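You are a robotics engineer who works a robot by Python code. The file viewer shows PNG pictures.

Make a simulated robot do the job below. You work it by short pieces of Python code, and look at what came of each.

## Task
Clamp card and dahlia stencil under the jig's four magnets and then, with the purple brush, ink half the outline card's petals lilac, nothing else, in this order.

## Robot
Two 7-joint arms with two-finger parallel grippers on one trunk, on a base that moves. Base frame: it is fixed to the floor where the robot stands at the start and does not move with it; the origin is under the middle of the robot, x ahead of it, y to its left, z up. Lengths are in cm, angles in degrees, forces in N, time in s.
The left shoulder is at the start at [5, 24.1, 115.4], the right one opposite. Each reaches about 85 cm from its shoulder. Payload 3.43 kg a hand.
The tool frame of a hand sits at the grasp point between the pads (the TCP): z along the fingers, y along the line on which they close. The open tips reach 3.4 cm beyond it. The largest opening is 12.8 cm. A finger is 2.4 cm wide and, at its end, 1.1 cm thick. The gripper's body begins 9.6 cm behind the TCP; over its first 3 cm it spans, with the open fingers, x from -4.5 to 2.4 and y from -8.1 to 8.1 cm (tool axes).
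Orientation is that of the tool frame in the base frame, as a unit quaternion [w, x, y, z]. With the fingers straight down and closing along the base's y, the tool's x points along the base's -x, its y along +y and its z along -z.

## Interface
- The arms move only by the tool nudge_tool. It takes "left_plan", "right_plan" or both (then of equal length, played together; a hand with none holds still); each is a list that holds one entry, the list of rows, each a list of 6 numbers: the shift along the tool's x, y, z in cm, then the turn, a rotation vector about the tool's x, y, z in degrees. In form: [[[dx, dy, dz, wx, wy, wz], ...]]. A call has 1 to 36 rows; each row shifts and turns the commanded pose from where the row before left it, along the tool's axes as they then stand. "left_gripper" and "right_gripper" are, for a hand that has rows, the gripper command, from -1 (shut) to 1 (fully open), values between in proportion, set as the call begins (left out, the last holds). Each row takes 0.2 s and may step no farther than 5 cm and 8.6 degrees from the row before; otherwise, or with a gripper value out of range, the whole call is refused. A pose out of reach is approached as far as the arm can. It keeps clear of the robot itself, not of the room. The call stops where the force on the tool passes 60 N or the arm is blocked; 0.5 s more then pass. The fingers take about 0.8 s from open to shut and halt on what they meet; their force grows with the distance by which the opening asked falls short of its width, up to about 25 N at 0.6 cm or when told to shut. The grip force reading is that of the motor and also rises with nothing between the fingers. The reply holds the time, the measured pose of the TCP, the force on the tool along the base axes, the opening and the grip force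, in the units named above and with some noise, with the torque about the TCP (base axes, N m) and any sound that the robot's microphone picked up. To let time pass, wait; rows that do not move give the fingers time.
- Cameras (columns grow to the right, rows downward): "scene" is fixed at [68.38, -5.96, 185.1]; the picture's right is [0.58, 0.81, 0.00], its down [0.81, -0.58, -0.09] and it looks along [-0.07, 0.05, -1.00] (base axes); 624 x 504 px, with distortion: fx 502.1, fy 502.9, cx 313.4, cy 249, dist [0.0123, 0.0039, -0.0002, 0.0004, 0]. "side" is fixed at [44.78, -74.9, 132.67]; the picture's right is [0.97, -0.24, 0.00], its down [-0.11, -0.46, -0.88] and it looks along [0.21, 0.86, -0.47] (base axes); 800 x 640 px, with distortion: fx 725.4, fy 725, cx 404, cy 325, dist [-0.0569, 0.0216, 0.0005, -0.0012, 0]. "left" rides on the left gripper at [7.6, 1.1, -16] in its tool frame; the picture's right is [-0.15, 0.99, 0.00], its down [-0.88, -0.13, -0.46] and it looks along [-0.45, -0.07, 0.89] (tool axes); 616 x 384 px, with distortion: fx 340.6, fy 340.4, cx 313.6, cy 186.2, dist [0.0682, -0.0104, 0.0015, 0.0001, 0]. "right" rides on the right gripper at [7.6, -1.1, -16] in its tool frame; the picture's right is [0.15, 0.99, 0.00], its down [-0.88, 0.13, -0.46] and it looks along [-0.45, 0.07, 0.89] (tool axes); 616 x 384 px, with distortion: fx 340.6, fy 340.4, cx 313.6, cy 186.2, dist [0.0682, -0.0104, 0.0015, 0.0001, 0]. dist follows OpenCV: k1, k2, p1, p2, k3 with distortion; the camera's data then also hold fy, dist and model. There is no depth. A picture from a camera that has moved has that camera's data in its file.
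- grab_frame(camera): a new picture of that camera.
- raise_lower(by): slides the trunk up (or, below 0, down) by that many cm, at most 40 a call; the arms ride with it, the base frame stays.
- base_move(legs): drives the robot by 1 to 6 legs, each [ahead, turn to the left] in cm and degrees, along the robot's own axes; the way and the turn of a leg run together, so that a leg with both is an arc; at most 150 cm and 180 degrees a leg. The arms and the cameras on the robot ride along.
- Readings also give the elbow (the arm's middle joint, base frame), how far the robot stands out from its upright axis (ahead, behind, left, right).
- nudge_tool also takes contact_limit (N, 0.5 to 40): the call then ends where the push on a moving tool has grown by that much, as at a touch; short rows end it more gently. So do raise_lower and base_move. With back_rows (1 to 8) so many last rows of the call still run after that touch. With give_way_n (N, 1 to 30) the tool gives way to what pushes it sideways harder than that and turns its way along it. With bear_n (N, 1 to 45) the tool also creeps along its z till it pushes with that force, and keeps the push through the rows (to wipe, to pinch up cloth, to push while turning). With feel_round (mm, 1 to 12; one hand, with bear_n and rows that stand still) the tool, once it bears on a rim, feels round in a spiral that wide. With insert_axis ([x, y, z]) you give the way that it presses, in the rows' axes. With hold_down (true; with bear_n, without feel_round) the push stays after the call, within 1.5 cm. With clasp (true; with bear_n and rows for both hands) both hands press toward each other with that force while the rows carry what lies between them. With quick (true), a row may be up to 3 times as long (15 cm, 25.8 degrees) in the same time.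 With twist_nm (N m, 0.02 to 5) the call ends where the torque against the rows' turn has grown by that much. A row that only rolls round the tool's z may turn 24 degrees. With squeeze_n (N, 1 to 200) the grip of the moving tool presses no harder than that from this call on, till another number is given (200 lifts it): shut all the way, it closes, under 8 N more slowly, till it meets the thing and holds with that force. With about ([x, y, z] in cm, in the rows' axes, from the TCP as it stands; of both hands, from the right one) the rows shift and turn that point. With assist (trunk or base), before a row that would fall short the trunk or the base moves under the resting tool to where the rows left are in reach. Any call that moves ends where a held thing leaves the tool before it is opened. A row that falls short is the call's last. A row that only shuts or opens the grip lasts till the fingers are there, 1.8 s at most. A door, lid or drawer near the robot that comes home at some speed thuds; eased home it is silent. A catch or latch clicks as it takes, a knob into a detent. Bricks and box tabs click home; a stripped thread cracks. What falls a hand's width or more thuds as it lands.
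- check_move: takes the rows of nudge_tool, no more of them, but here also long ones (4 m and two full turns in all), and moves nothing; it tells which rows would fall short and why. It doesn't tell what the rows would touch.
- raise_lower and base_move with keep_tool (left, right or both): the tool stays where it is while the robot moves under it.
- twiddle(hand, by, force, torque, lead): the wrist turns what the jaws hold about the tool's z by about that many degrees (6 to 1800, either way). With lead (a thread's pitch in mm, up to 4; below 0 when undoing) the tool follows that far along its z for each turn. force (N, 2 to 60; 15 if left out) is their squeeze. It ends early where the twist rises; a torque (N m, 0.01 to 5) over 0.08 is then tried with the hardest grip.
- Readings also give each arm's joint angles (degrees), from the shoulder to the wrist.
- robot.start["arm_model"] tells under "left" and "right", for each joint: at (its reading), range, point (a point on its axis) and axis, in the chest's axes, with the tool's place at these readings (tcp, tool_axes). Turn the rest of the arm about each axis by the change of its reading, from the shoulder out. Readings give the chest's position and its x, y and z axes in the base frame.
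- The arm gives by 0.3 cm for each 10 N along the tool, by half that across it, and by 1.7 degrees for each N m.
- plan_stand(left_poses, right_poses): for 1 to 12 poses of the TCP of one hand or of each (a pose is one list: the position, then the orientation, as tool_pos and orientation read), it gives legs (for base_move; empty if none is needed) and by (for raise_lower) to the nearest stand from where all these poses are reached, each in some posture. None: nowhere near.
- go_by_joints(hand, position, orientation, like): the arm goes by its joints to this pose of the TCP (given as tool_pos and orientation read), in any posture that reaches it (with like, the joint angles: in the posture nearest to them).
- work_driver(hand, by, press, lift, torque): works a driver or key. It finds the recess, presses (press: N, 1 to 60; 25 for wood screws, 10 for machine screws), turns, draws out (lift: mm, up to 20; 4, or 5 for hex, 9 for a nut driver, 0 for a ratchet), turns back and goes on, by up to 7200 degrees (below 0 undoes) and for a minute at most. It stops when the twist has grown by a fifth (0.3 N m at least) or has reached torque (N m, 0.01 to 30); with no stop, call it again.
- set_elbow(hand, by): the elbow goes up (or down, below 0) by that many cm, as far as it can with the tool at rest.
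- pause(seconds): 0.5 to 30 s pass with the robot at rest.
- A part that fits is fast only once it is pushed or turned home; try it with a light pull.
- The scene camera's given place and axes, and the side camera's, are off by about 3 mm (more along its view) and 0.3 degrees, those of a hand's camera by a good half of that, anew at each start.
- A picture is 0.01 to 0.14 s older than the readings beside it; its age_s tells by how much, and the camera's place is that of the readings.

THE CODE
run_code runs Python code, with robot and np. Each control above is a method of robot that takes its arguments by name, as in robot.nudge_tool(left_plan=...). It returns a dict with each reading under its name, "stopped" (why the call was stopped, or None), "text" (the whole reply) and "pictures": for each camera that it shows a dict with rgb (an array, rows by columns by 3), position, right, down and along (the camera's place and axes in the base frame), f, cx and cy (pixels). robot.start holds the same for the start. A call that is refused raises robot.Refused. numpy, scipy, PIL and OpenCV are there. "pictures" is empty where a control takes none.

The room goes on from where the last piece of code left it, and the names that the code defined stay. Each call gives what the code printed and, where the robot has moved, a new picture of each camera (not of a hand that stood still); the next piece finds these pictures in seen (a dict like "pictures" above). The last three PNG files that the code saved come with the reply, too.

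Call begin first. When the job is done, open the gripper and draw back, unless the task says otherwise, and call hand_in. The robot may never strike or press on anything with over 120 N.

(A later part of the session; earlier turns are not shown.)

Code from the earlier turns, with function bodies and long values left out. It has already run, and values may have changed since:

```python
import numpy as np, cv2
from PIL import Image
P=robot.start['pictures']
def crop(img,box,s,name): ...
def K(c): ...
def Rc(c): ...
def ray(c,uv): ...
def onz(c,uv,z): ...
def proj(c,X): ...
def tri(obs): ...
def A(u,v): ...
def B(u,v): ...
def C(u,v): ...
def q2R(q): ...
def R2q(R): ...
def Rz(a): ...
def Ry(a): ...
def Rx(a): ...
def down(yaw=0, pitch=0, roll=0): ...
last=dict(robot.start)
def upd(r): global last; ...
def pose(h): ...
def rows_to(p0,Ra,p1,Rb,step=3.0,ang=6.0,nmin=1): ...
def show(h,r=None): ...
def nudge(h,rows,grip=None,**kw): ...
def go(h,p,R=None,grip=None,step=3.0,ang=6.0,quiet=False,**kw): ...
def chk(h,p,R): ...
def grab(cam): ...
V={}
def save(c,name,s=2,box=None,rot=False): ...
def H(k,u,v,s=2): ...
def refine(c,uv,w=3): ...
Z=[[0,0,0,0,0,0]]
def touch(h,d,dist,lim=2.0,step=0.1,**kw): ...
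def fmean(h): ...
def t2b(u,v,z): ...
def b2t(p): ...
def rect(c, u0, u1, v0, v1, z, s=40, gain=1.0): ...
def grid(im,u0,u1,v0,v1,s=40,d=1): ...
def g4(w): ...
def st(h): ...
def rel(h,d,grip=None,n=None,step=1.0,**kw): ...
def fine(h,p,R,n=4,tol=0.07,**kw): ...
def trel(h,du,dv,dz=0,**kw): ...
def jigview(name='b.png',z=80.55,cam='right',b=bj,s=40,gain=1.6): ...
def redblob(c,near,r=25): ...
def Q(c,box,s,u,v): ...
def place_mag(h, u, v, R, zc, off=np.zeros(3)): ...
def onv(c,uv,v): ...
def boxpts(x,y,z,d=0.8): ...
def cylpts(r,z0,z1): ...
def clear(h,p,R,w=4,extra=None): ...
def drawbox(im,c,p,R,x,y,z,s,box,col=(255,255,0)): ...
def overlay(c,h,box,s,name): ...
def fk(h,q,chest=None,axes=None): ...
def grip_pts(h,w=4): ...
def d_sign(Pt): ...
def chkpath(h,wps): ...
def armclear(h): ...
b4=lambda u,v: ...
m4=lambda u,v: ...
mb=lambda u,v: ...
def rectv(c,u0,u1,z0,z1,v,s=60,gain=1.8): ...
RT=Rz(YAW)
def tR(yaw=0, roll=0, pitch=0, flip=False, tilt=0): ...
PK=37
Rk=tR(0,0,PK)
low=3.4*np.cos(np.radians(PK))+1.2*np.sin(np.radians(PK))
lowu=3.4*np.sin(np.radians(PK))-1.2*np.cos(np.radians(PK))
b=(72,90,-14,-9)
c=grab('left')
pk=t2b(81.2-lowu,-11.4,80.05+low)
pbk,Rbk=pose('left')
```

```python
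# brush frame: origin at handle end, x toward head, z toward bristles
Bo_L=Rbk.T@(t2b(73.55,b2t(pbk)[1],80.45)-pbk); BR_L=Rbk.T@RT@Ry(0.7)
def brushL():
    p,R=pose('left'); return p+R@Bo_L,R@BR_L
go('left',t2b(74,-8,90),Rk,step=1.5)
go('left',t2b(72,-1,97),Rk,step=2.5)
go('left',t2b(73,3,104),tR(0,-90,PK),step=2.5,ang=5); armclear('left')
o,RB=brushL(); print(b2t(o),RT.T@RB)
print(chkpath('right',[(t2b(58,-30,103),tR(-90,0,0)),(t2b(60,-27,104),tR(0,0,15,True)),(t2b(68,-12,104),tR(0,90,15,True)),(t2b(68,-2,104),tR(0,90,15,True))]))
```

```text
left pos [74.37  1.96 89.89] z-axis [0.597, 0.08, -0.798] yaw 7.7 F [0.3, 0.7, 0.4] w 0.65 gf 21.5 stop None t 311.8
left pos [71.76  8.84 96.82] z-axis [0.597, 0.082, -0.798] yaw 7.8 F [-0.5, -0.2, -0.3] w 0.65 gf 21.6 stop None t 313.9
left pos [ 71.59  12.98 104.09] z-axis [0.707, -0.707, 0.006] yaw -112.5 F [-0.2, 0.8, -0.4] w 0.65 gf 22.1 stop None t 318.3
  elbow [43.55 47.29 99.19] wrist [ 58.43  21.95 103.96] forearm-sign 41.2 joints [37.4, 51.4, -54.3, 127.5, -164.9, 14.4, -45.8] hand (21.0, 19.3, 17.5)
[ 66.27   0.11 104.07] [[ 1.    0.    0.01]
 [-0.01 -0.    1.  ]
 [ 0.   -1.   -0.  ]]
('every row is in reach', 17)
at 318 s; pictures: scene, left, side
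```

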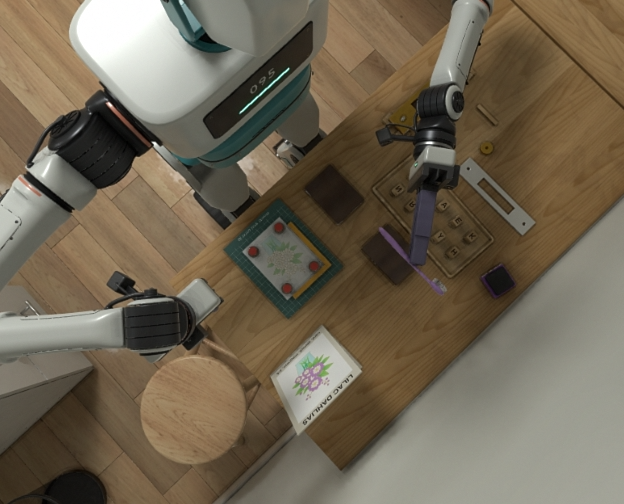

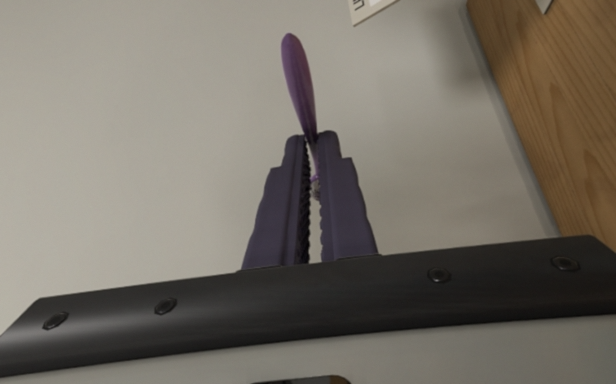

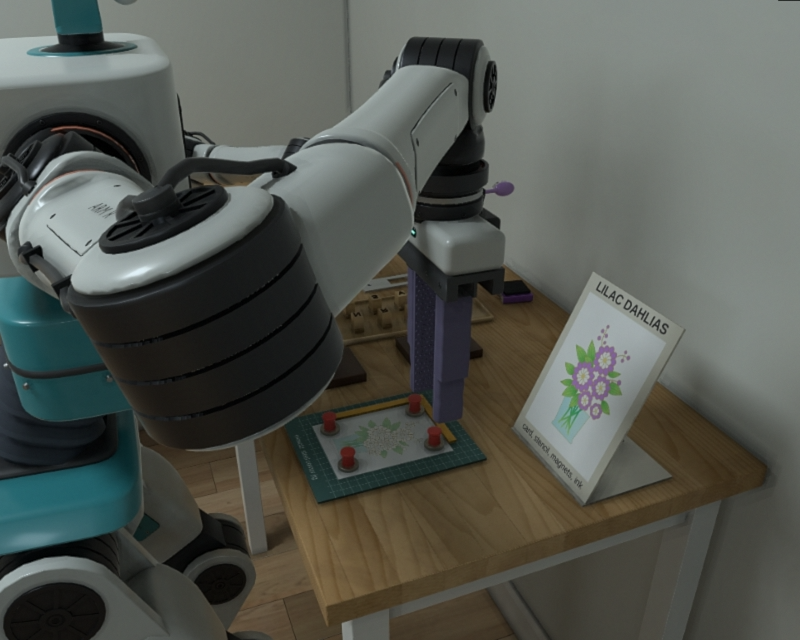

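```python
go('right',t2b(58,-30,103),tR(-90,0,0),ang=8,grip=g4(4)); armclear('right')
go('right',t2b(60,-27,104),tR(0,0,15,True),ang=8); armclear('right')
Rh=tR(0,90,15,True)
go('right',t2b(66.5,-12,104),Rh,step=2.5); armclear('right')
V['h1']=grab('right'); save(V['h1'],'a.png',2,(0,0,616,290))
s=grab('scene'); save(s,'b.png',5,(300,190,470,340))
```

```text
right pos [ 61.65 -21.78 103.15] z-axis [0.0, -0.003, -1.0] yaw -82.1 F [1.2, 0.3, 0.7] w 4.04 gf 0.1 stop None t 321.1
  elbow [ 38.84 -52.9  123.24] wrist [ 58.13 -29.88 126.75] forearm-sign 31.4 joints [137.2, 71.6, -118.0, 127.6, -68.6, 95.5, -36.4] hand (32.1, 16.9, 19.7)
right pos [ 63.05 -18.63 103.79] z-axis [0.256, 0.038, -0.966] yaw -172.0 F [-0.5, -0.1, -0.1] w 4.04 gf 0.0 stop None t 324.1
  elbow [ 38.39 -52.56 123.99] wrist [ 53.84 -27.08 126.59] forearm-sign 34.2 joints [143.5, 71.0, -119.6, 136.4, -76.5, 86.5, 62.0] hand (30.8, 16.6, 20.2)
right pos [ 67.5   -2.82 104.17] z-axis [0.131, 0.991, 0.001] yaw 67.8 F [-0.1, 0.2, 0.2] w 4.04 gf 0.1 stop None t 327.5
  elbow [ 39.23 -53.6  114.48] wrist [ 60.25 -34.71 104.14] forearm-sign 16.9 joints [90.8, 76.6, -113.1, 120.4, 19.5, 34.2, -35.7] hand (24.3, 9.9, 17.6)
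at 327 s; pictures: scene, right, side, a.png, b.png
```

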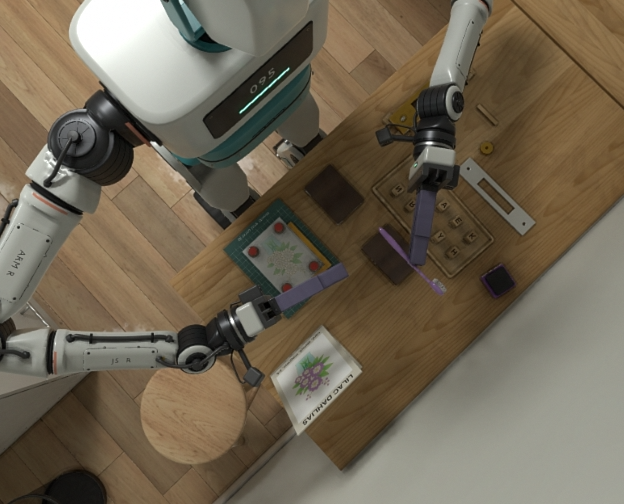

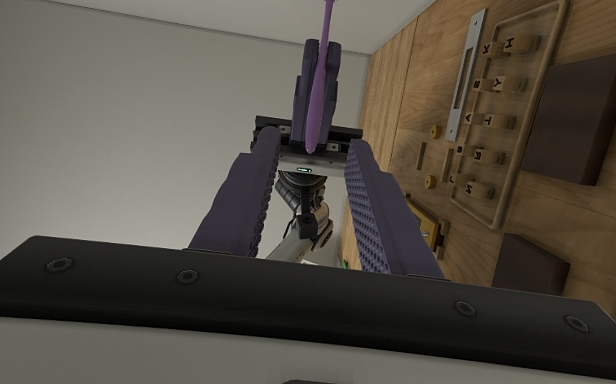

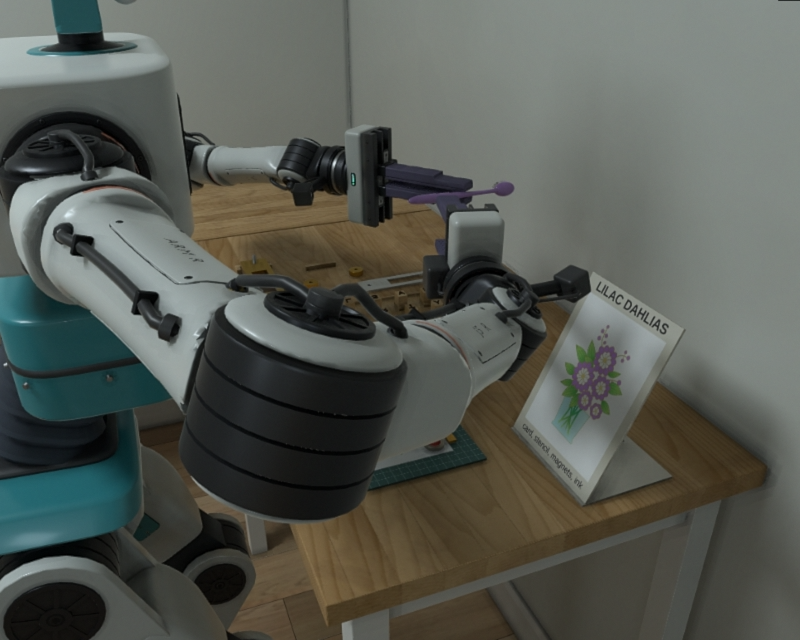

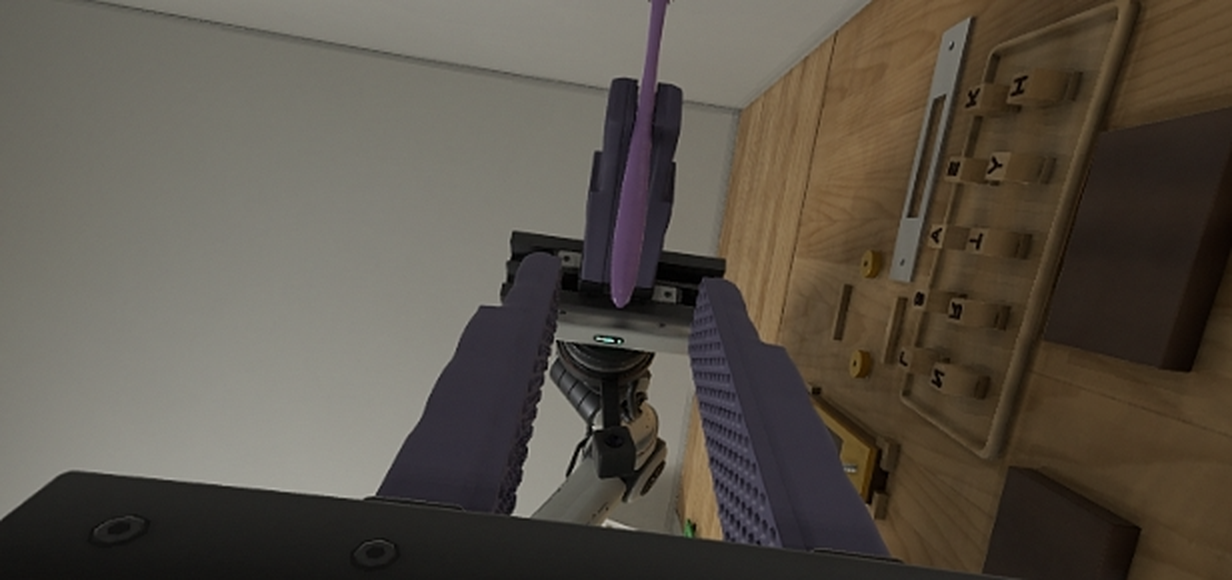

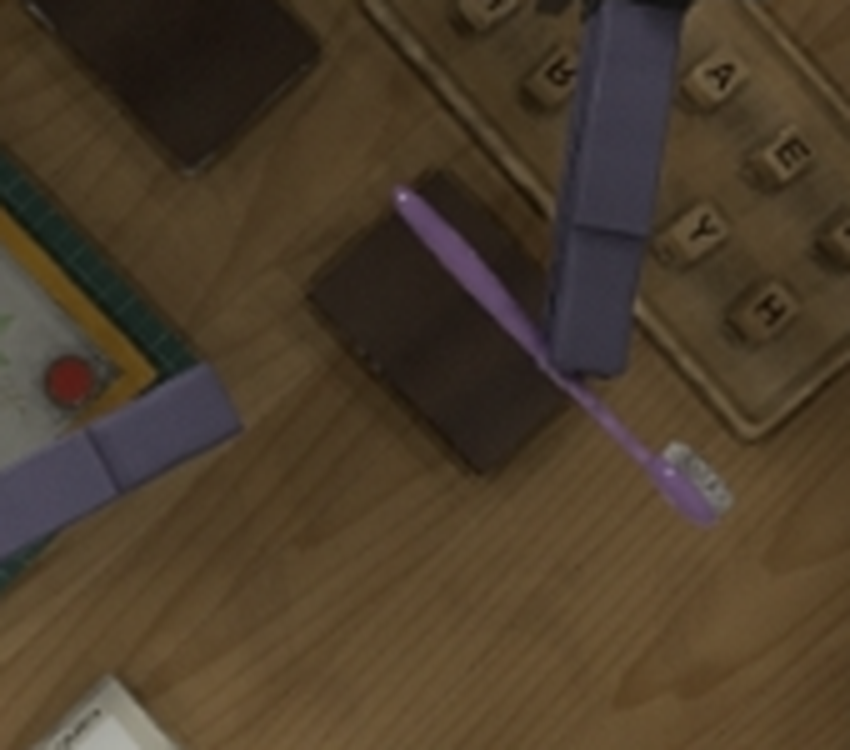

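```python
o,RB=brushL()
print('pred end',proj(V['h1'],o)*2,'pred neck',proj(V['h1'],o+RB[:,0]*10)*2)
print('tri end',b2t(tri([H('h1',620,306),Q(s,(300,190),5,398,187)])[0]),'model',b2t(o))
PH=12
RW_B=np.array([[np.cos(np.radians(PH)),0,np.sin(np.radians(PH))],[0,1,0],[-np.sin(np.radians(PH)),0,np.cos(np.radians(PH))]])  # worker tool axes in brush frame
def workpose(o,RB,s=3.2,back=0):
    R=RB@RW_B; p=o+RB@np.array([s-0.59,0,-2.776]); return p-R[:,2]*back,R
p,R=workpose(o,RB,back=3); print(np.abs(R-tR(0,90,12,True)).max())
go('right',p,R,step=1.5,grip=g4(3.2)); fine('right',p,R)
V['h2']=grab('right'); save(V['h2'],'a.png',4,(200,0,430,220))
s=grab('scene'); save(s,'b.png',7,(340,205,460,305))
print('pred end',(proj(V['h2'],o)-[200,0])*4,'pred neck',(proj(V['h2'],o+RB[:,0]*10)-[200,0])*4)
```

```text
pred end [[617.35 312.53]] pred neck [[649.44  64.8 ]]
tri end [ 66.55  -0.05 104.06] model [ 66.25   0.08 104.1 ]
0.010169475714599752
right pos [ 68.32   3.63 104.05] z-axis [0.078, 0.997, -0.004] yaw -137.2 F [0.2, -0.5, -0.5] w 3.22 gf 0.0 stop None t 329.2
right pos [ 68.36   3.56 104.05] z-axis [0.086, 0.996, -0.004] yaw -137.5 F [0.2, -0.7, -0.9] w 3.22 gf 0.0 stop None t 330.8
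  table coords [ 68.21  -5.75 104.05]
pred end [[421.17 740.35]] pred neck [[509.55 117.28]]
at 331 s; pictures: scene, right, side, a.png, b.png
```

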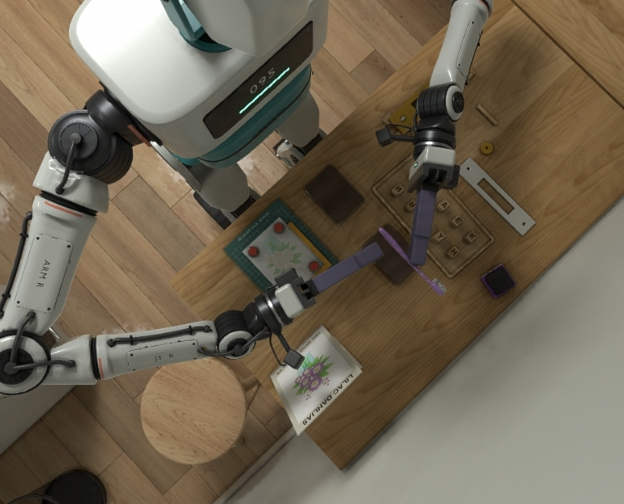

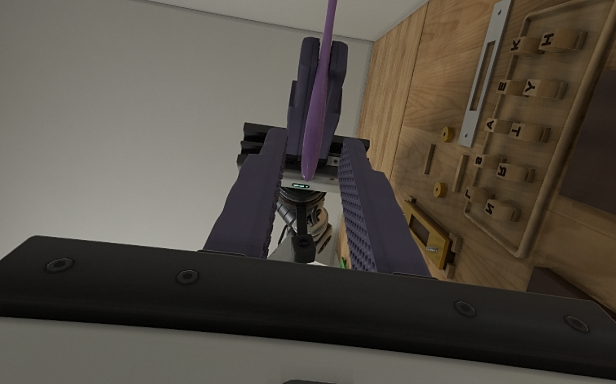

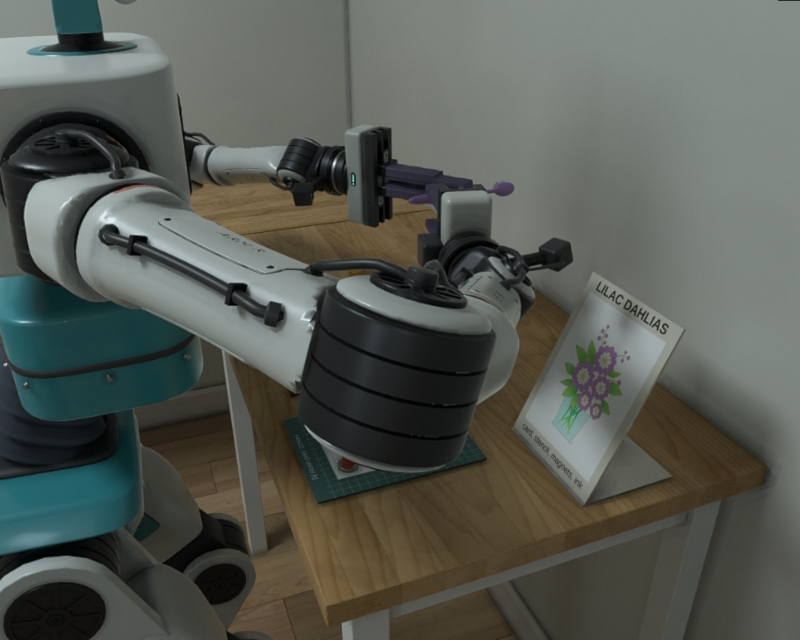

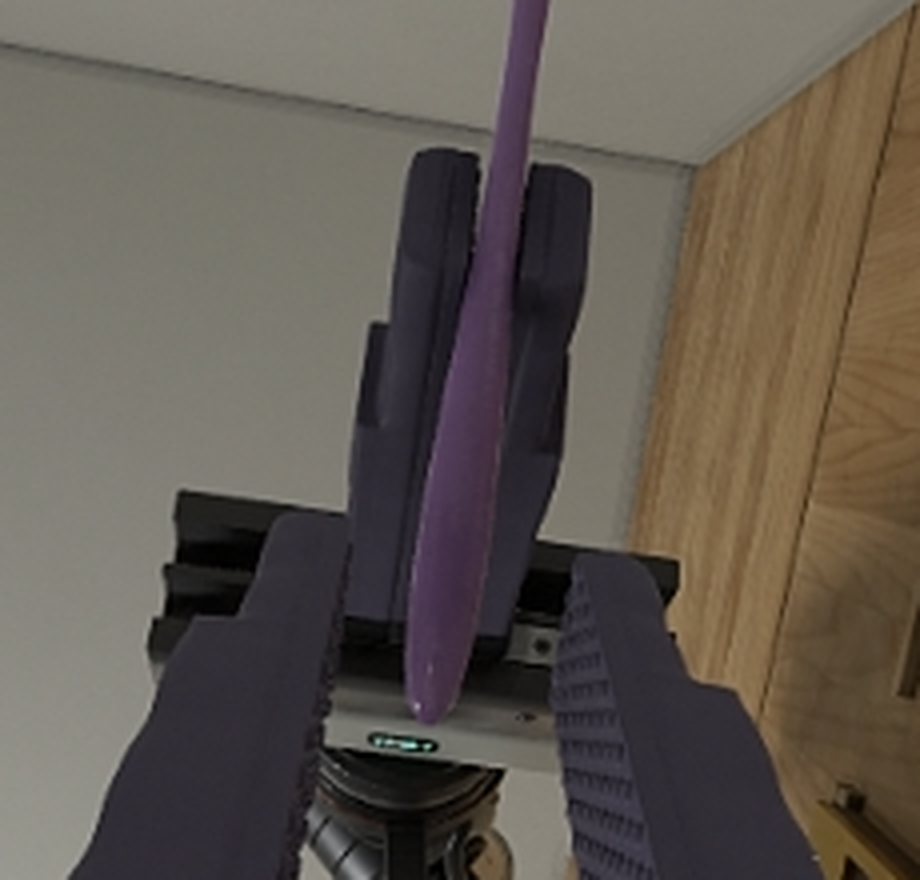

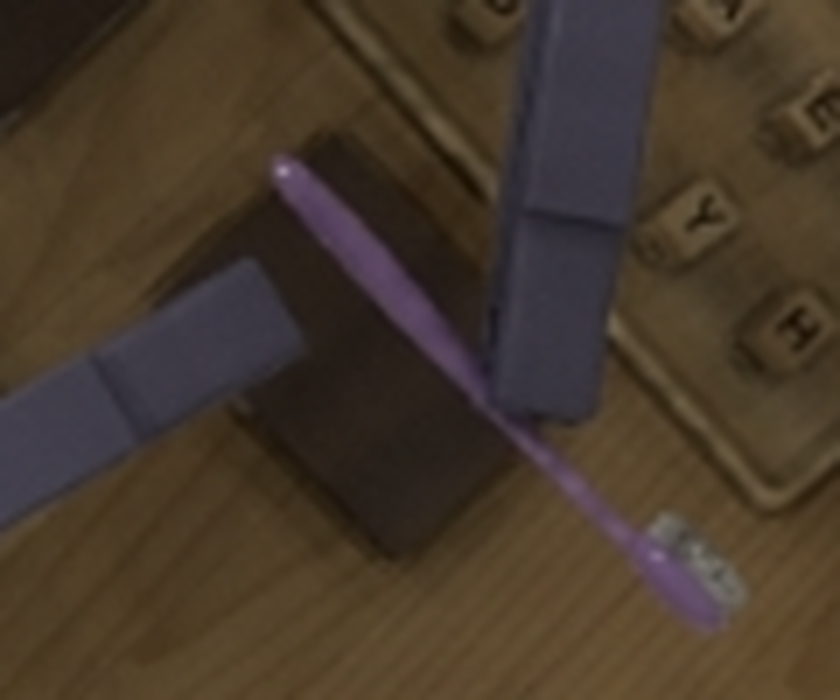

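```python
o,RB=brushL()
p,R=workpose(o,RB,s=3.35); p=p+np.array([0,0,-0.06])
go('right',p,R,step=0.5,contact_limit=3); st('right'); print(b2t(p))
V['h3']=grab('right'); save(V['h3'],'a.png',4,(200,0,430,220))
s=grab('scene'); save(s,'b.png',7,(340,205,460,305))
c=grab('left'); save(c,'c.png',4,(200,0,430,220))
```

```text
right pos [ 68.77   6.56 104.01] z-axis [0.088, 0.996, 0.002] yaw -85.4 F [-0.3, 0.3, 0.4] w 3.22 gf 0.0 stop None t 332.6
  table coords [ 69.02  -2.83 104.01]
[ 69.01  -2.71 104.05]
at 333 s; pictures: scene, right, side, a.png, b.png, c.png
```

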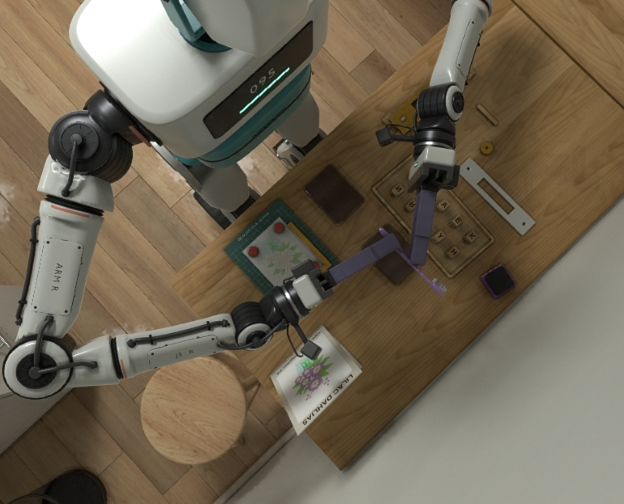

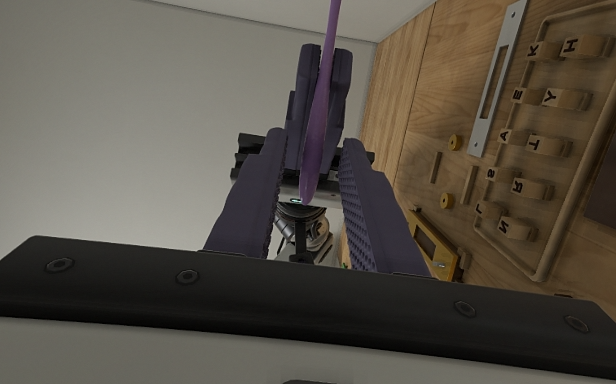

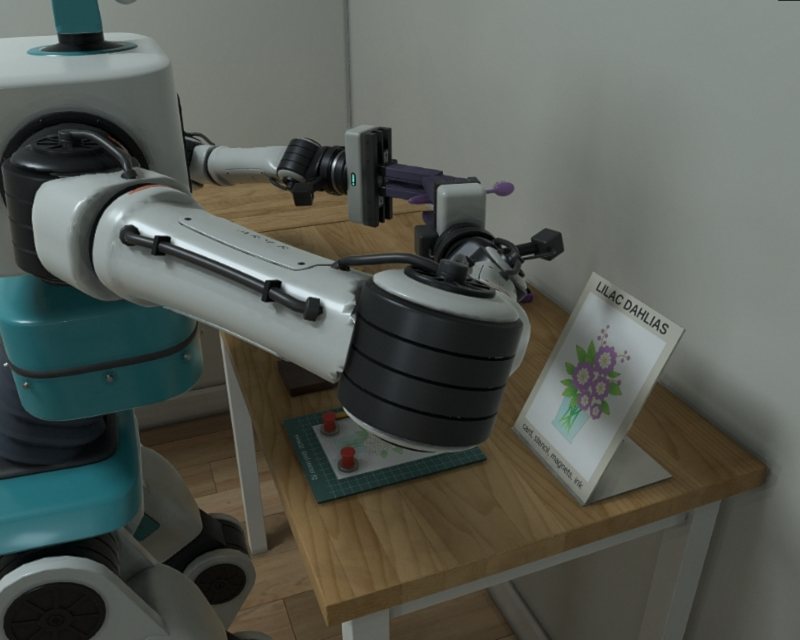

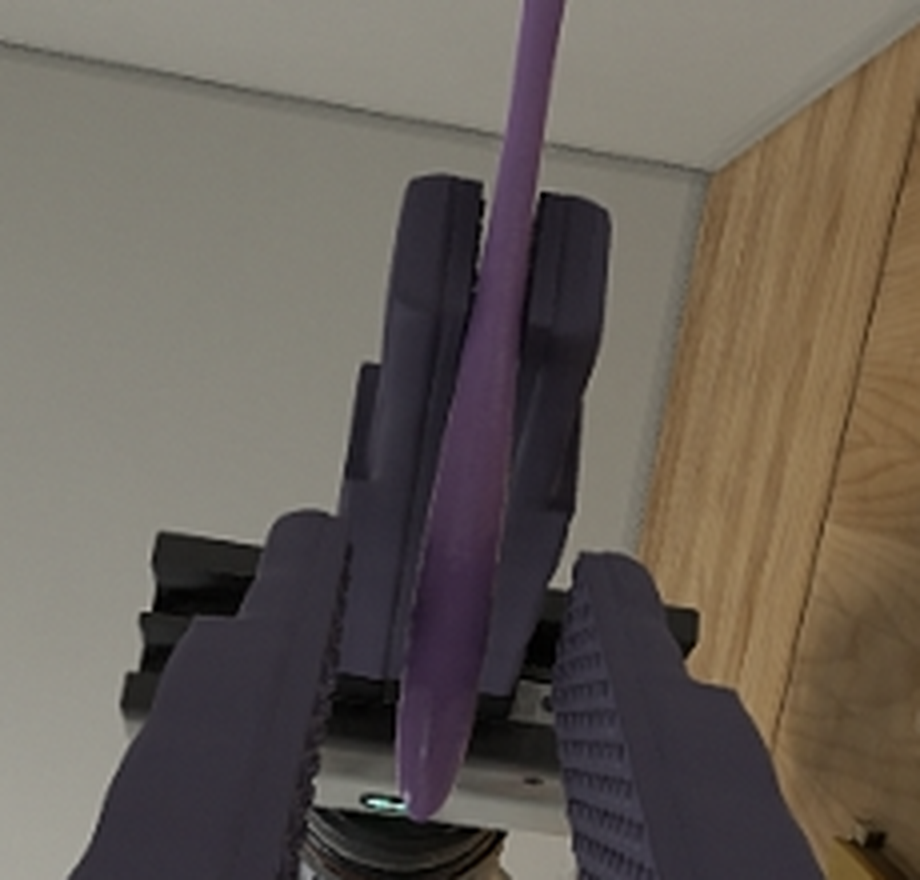

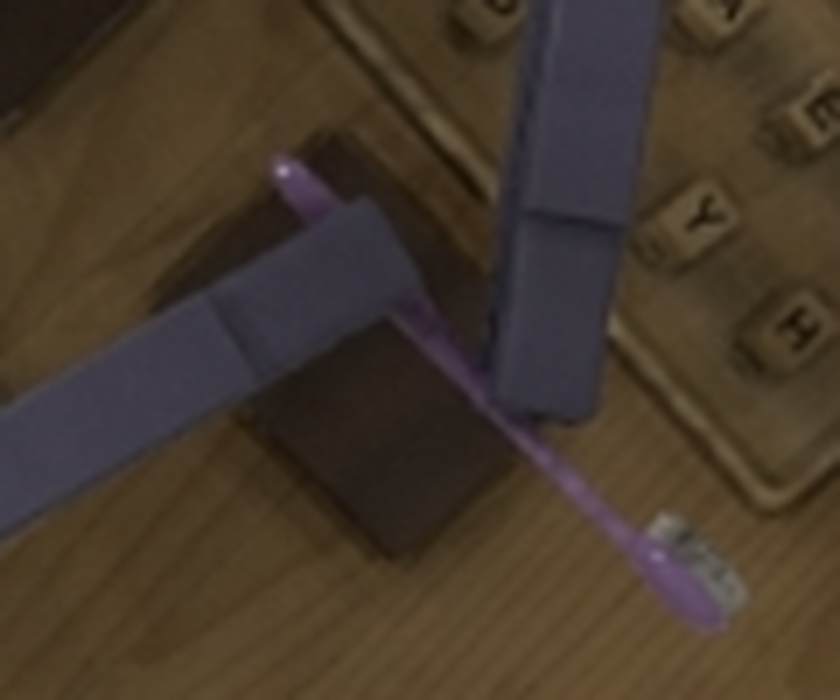

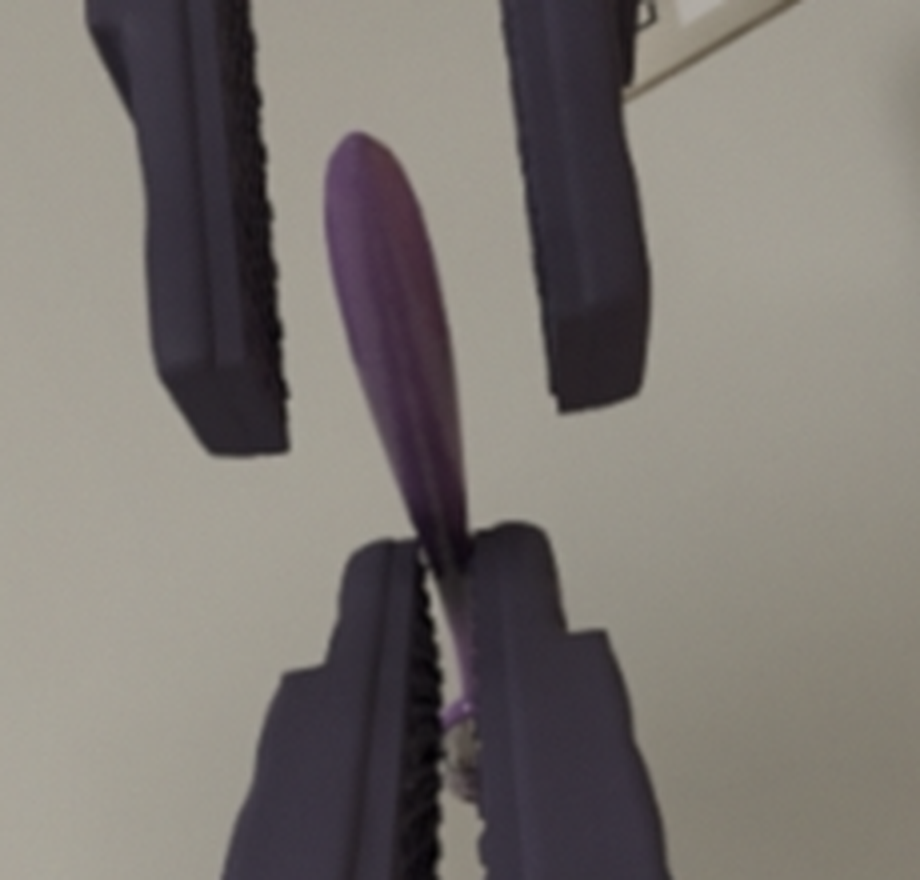

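```python
nudge('right',[[0,0,0.08,0,0,0]]*2,contact_limit=3); st('right')
r=nudge('right',Z*6,grip=-1,squeeze_n=12); show('right'); show('left')
r=nudge('right',Z*3,grip=-1,squeeze_n=200); show('right'); show('left')
s=grab('scene'); save(s,'a.png',7,(340,205,460,305))
hoL=pose('left'); hoR=pose('right'); o,RB=brushL(); o=o+RB[:,0]*0.2
Bo_R=hoR[1].T@(o-hoR[0]); BR_R=hoR[1].T@RB; print(Bo_R)
assert 0.8<last['right_gripper_width']<1.5
r=nudge('left',Z*4,grip=g4(3.5)); show('left')
nudge('left',[[0,0,-1,0,0,0]]*5); show('left')
V['h4']=grab('left'); save(V['h4'],'b.png',4,(200,0,430,220))
s=grab('scene'); save(s,'c.png',7,(340,205,460,305))
```

```text
table coords [ 68.91  -2.62 103.97]
right pos [ 68.61   6.77 104.  ] z-axis [0.076, 0.997, 0.005] yaw -65.6 F [0.2, 0.0, 1.0] w 1.13 gf 10.7 stop None t 336.1
left pos [ 71.6   12.96 104.1 ] z-axis [0.707, -0.707, 0.006] yaw -112.5 F [-0.1, 0.1, -0.4] w 0.65 gf 21.9 stop None t 336.1
right pos [ 68.65   6.75 104.  ] z-axis [0.076, 0.997, 0.005] yaw -65.6 F [-0.1, -1.1, 0.3] w 1.01 gf 25.1 stop None t 337.0
left pos [ 71.63  12.95 104.1 ] z-axis [0.708, -0.706, 0.005] yaw -94.0 F [0.2, -0.7, -0.6] w 0.65 gf 21.4 stop None t 337.0
[-2.94 -0.09  2.12]
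left pos [ 71.62  12.95 104.1 ] z-axis [0.708, -0.706, 0.005] yaw -94.0 F [0.2, -0.3, -0.3] w 3.47 gf 0.0 stop None t 338.4
left pos [ 68.12  16.32 103.98] z-axis [0.708, -0.706, 0.005] yaw -94.0 F [-0.2, 0.0, 0.7] w 3.47 gf 0.0 stop None t 339.9
at 340 s; pictures: scene, right, left, side, a.png, b.png, c.png
```

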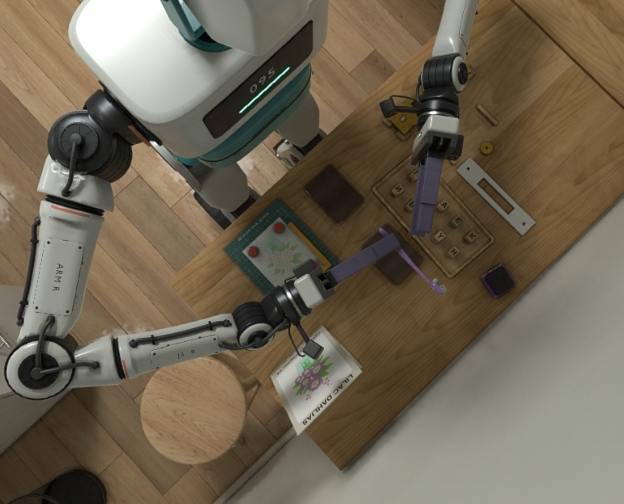

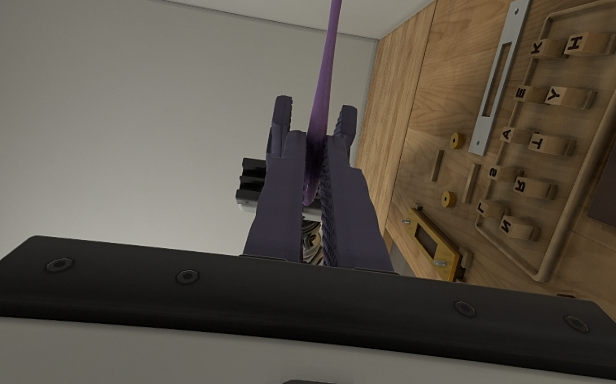

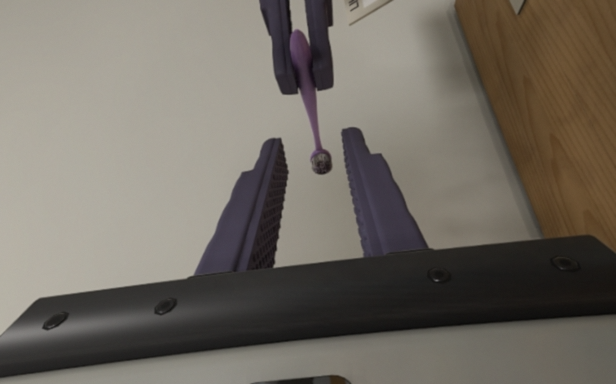

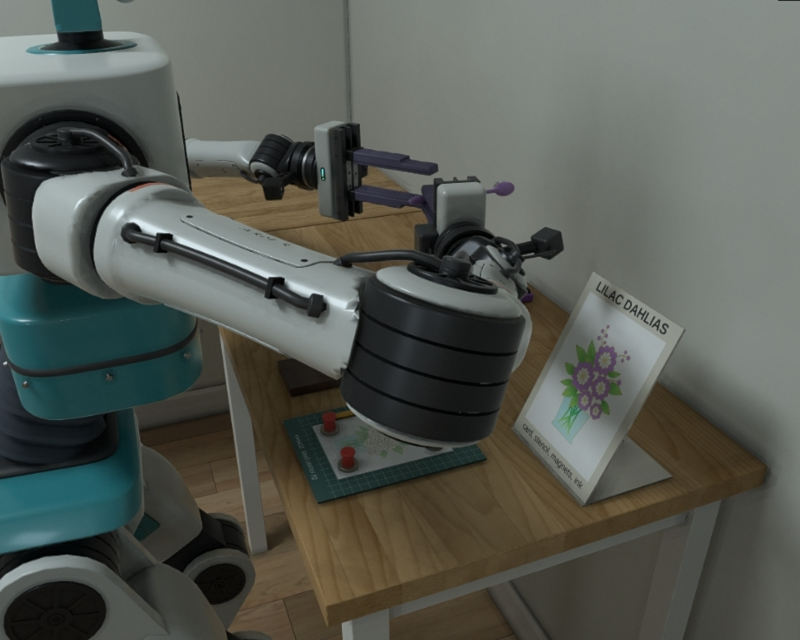

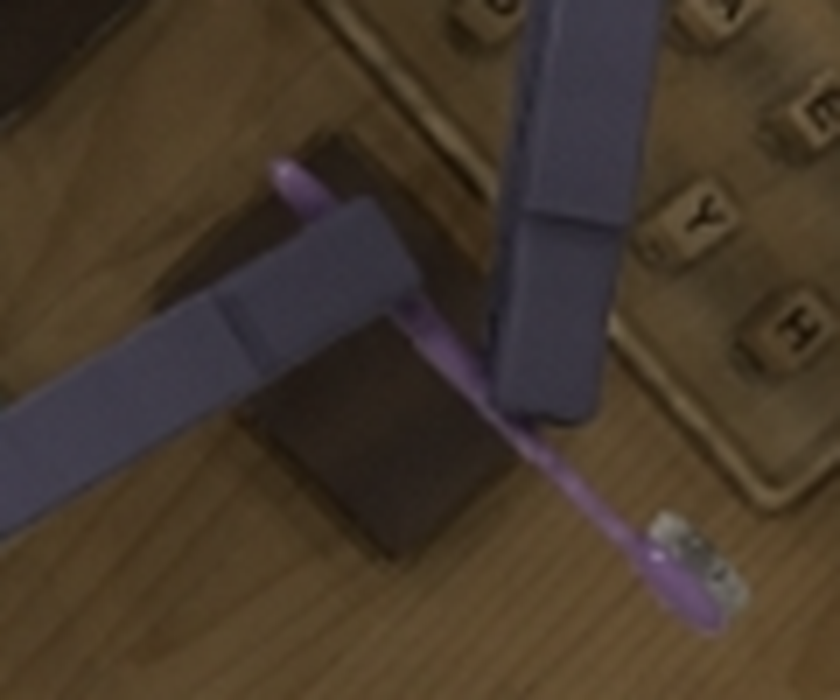

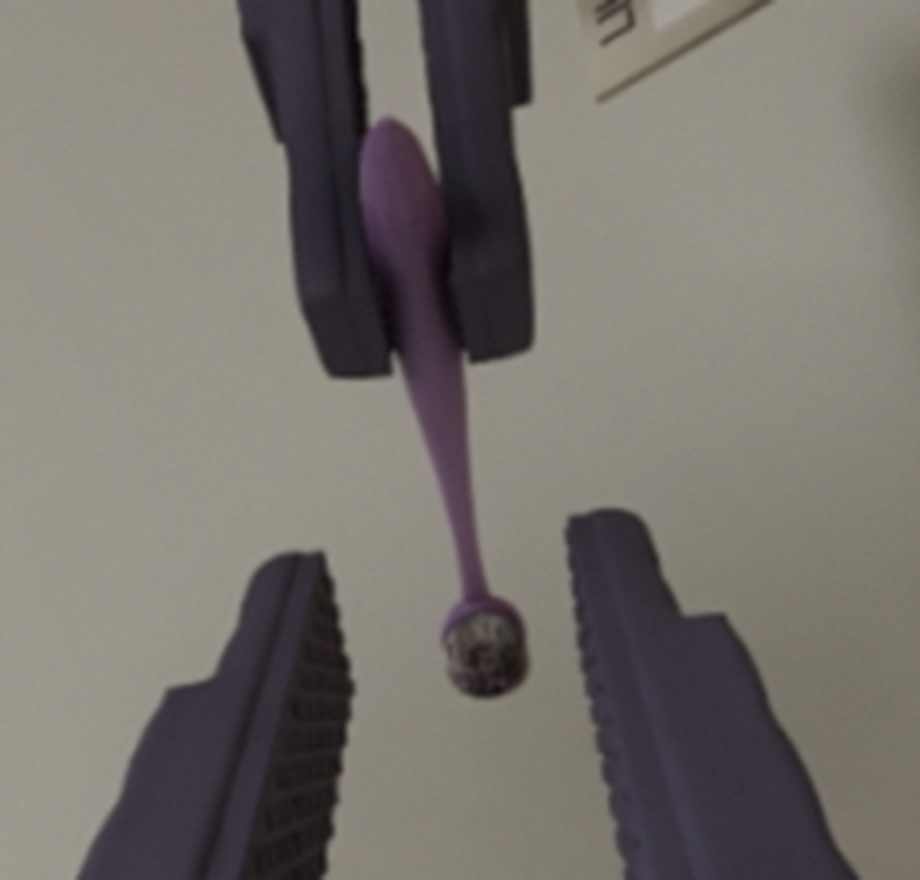

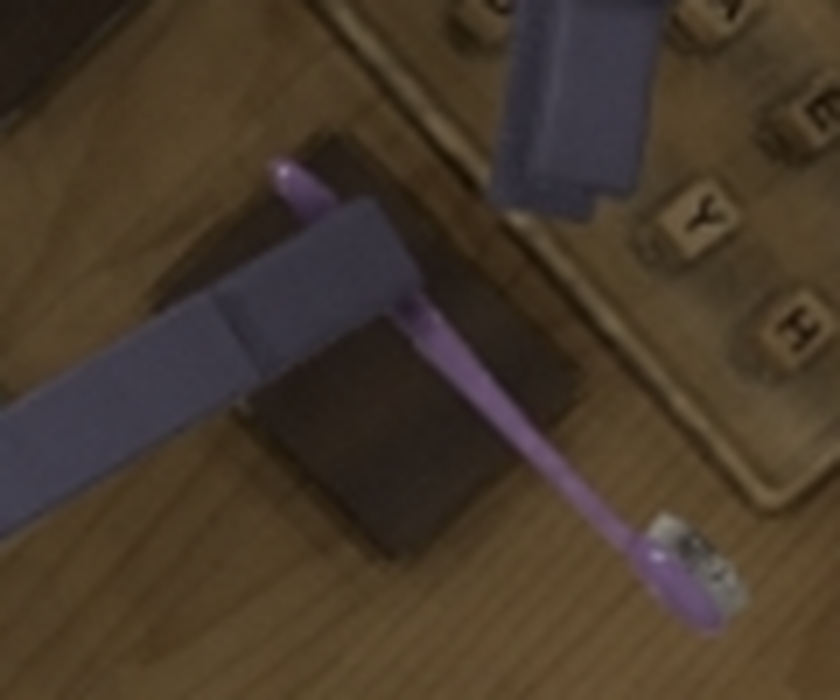

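```python
Hh=Bo_R+BR_R@np.array([13.35,0,0.98])
def head():
    p,R=pose('right'); return p+R@Hh
def brushpose(hp,yaw,tilt=0,roll=0):
    RB=RT@Rz(yaw)@Ry(tilt)@Rx(180+roll); R=RB@BR_R.T
    return np.array(hp)-R@Hh,R
print('head',b2t(head()),'tri',b2t(tri([Q(V['h4'],(200,0),4,487,673),Q(s,(340,205),7,712,553)])[0]),(proj(V['h4'],head())-[200,0])*4,(proj(s,head())-[340,205])*7)
save(V['m3b'],'a.png',6,(135,75,265,165)); save(V['br2'],'b.png',6,(520,80,616,170)); save(P['scene'],'c.png',14,(472,256,524,308))
```

```text
head [ 79.87   0.93 104.13] tri [ 79.93   0.8  104.1 ] [[484.3  676.73]] [[710.45 544.07]]
at 340 s; pictures: a.png, b.png, c.png
```

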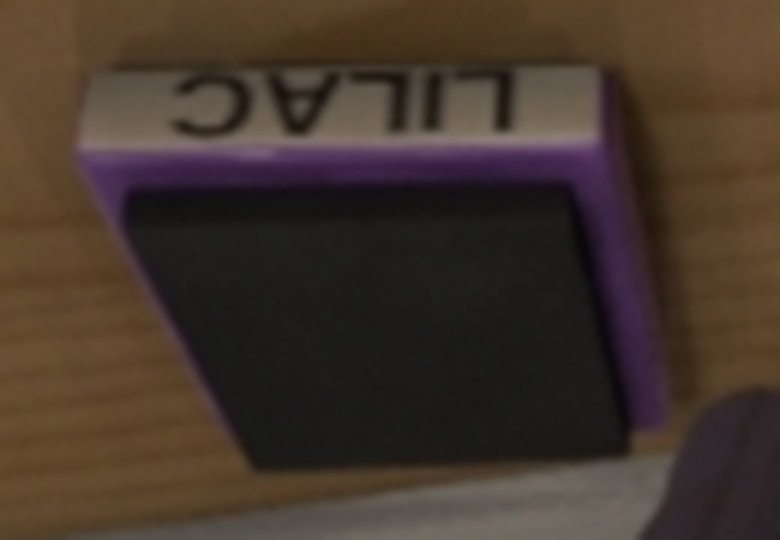

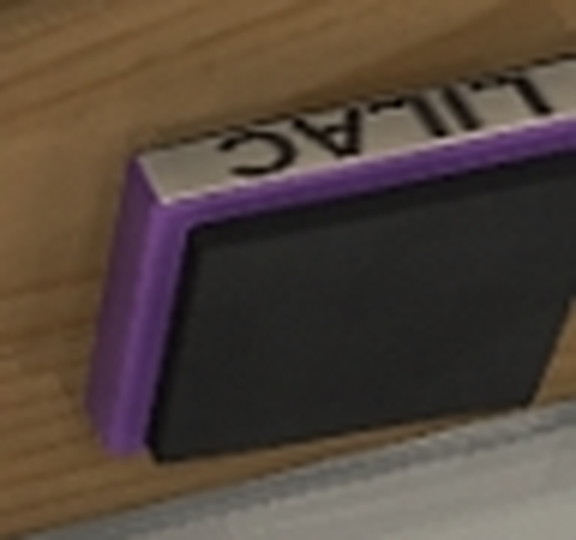

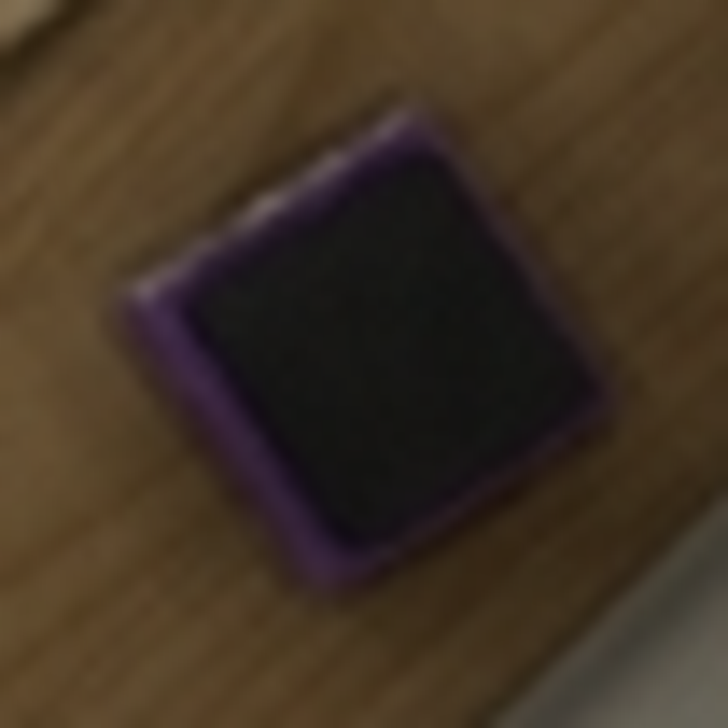

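```python
pa=lambda u,v:Q(V['m3b'],(135,75),6,u,v); pb=lambda u,v:Q(V['br2'],(520,80),6,u,v); pc=lambda u,v:Q(P['scene'],(472,256),14,u,v)
for n,o_ in {'NR':[pa(127,226),pb(197,255)],'FR':[pa(255,469),pb(160,463)],'FL':[pa(630,457),pb(530,406)]}.items():
    X,e=tri(o_);print(n,b2t(X),e)
print([b2t(onz(*pa(*uv),81.7)) for uv in [(127,226),(575,218),(630,457),(255,469)]])
PAD=t2b(91.1,15.2,81.7)
for yw in (30,45,60):
    p,R=brushpose(PAD,yw,2); print(yw,b2t(p),b2t(p-23.6*R[:,2]),clear('right',p,R,1),robot.plan_stand(right_poses=[list(map(float,p))+R2q(R)])['text'])
JC=t2b(57.5,-14.7,80.6)
for yw in (60,75,90):
    p,R=brushpose(JC,yw,2); print(yw,b2t(p),b2t(p-23.6*R[:,2]),clear('right',p,R,1),robot.plan_stand(right_poses=[list(map(float,p))+R2q(R)])['text'])
```

```text
NR [88.7  13.04 81.64] [0.01, 0.01]
FR [92.75 12.37 81.79] [0.02, 0.02]
FL [93.59 16.6  81.78] [0.0, 0.0]
[array([88.65, 13.08, 81.7 ]), array([89.43, 17.37, 81.7 ]), array([93.69, 16.57, 81.7 ]), array([92.89, 12.29, 81.7 ])]
30 [81.82  9.73 85.73] [ 78.44   7.63 108.99] (7.8, 19.2, 2.2) legs: [[0.0, -90.0], [-7.5, 0.0], [0.0, 105.0]]
by: 0.0
45 [83.55  7.52 85.73] [ 80.83   4.61 108.99] (7.0, 17.3, 2.2) legs: [[0.0, -90.0], [-7.5, 0.0], [0.0, 105.0]]
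by: 0.0
60 [85.79  5.83 85.73] [ 83.92   2.32 108.99] (4.8, 16.3, 2.2) legs: [[0.0, -90.0], [-15.0, 0.0], [0.0, 105.0]]
by: 0.0
60 [ 52.19 -24.07  84.63] [ 50.32 -27.58 107.89] (38.4, 17.9, 1.1) legs: [[0.0, -90.0], [-7.5, 0.0], [0.0, 90.0]]
by: 0.0
75 [ 54.8  -25.13  84.63] [ 53.9  -29.   107.89] (35.4, 14.9, 1.1) legs: []
by: 0.0
90 [ 57.59 -25.47  84.63] [ 57.73 -29.45 107.89] (32.5, 12.1, 1.1) legs: []
by: 0.0
at 340 s; pictures: scene, side
```

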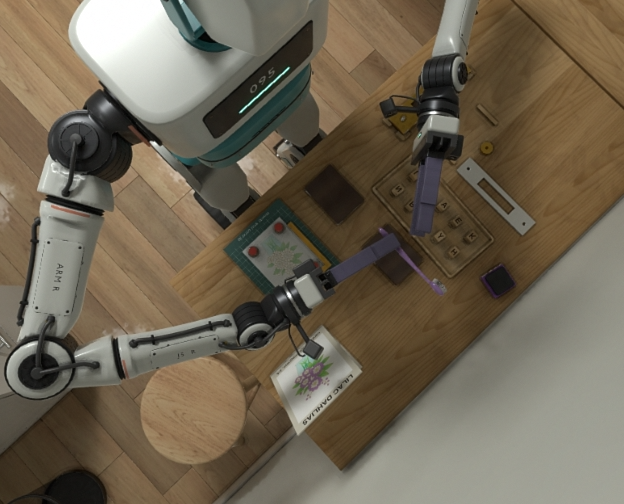

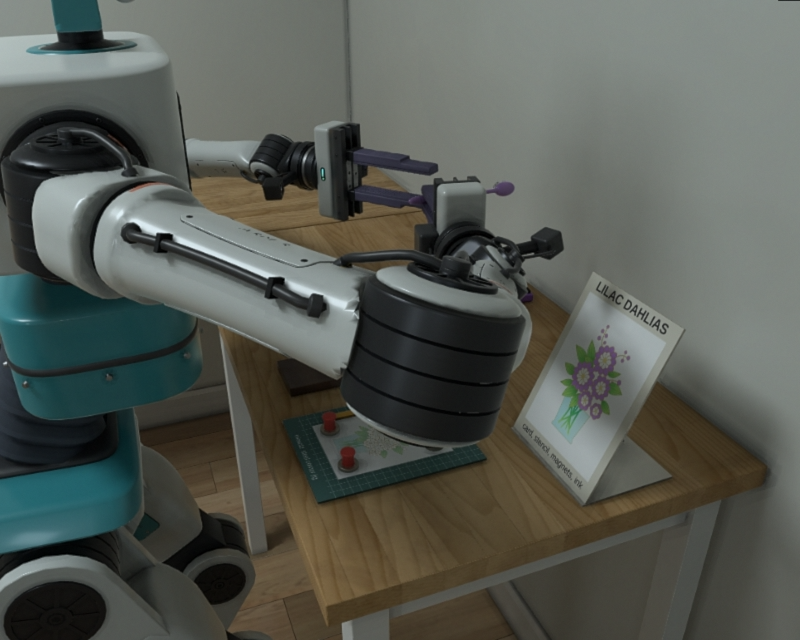

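```python
PAD=t2b(91.15,14.85,81.7)
print(chkpath('left',[(t2b(72,22,103),tR(0,-45,PK)),(t2b(72,30,100),tR(0,0,PK)),(t2b(84,32,92),tR(-55,0,45))]))
go('left',t2b(72,22,103),tR(0,-45,PK),grip=1); armclear('left')
go('left',t2b(72,32,100),tR(0,0,PK)); armclear('left')
w1=brushpose(t2b(80,-2,99),0,2); w2=brushpose(t2b(88,10,90),45,2); w3=brushpose(PAD+[0,0,2],45,2); w4=brushpose(PAD-[0,0,0.5],45,2)
print(chkpath('right',[w1,w2,w3,w4]))
```

```text
('left hand would fall short: row 8, 9 (row 8: joint 7 at its end (1 is at the shoulder); short by 2.1 cm and 8.0 degrees; another posture of the arm reaches the last pose; with assist the robot looks for a place from which the rows are in reach)', 9)
left pos [ 68.36  31.73 103.11] z-axis [0.67, -0.478, -0.568] yaw 8.1 F [0.1, 0.6, -1.3] w 12.78 gf 0.1 stop None t 341.9
  elbow [ 34.72  55.17 114.51] wrist [ 57.9   35.48 116.52] forearm-sign 56.1 joints [73.0, 84.3, -69.7, 128.9, -90.2, 38.3, -119.4] hand (21.6, 33.7, 15.4)
left pos [67.1  41.4  99.99] z-axis [0.598, 0.085, -0.797] yaw 7.7 F [-0.4, 0.0, -0.8] w 12.78 gf 0.0 stop None t 343.8
  elbow [ 38.13  54.23 114.08] wrist [ 57.84  31.83 118.79] forearm-sign 53.6 joints [77.6, 78.1, -69.0, 131.2, -115.9, 75.7, -126.0] hand (21.6, 42.2, 16.5)
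('every row is in reach', 10)
at 344 s; pictures: scene, left, side
```

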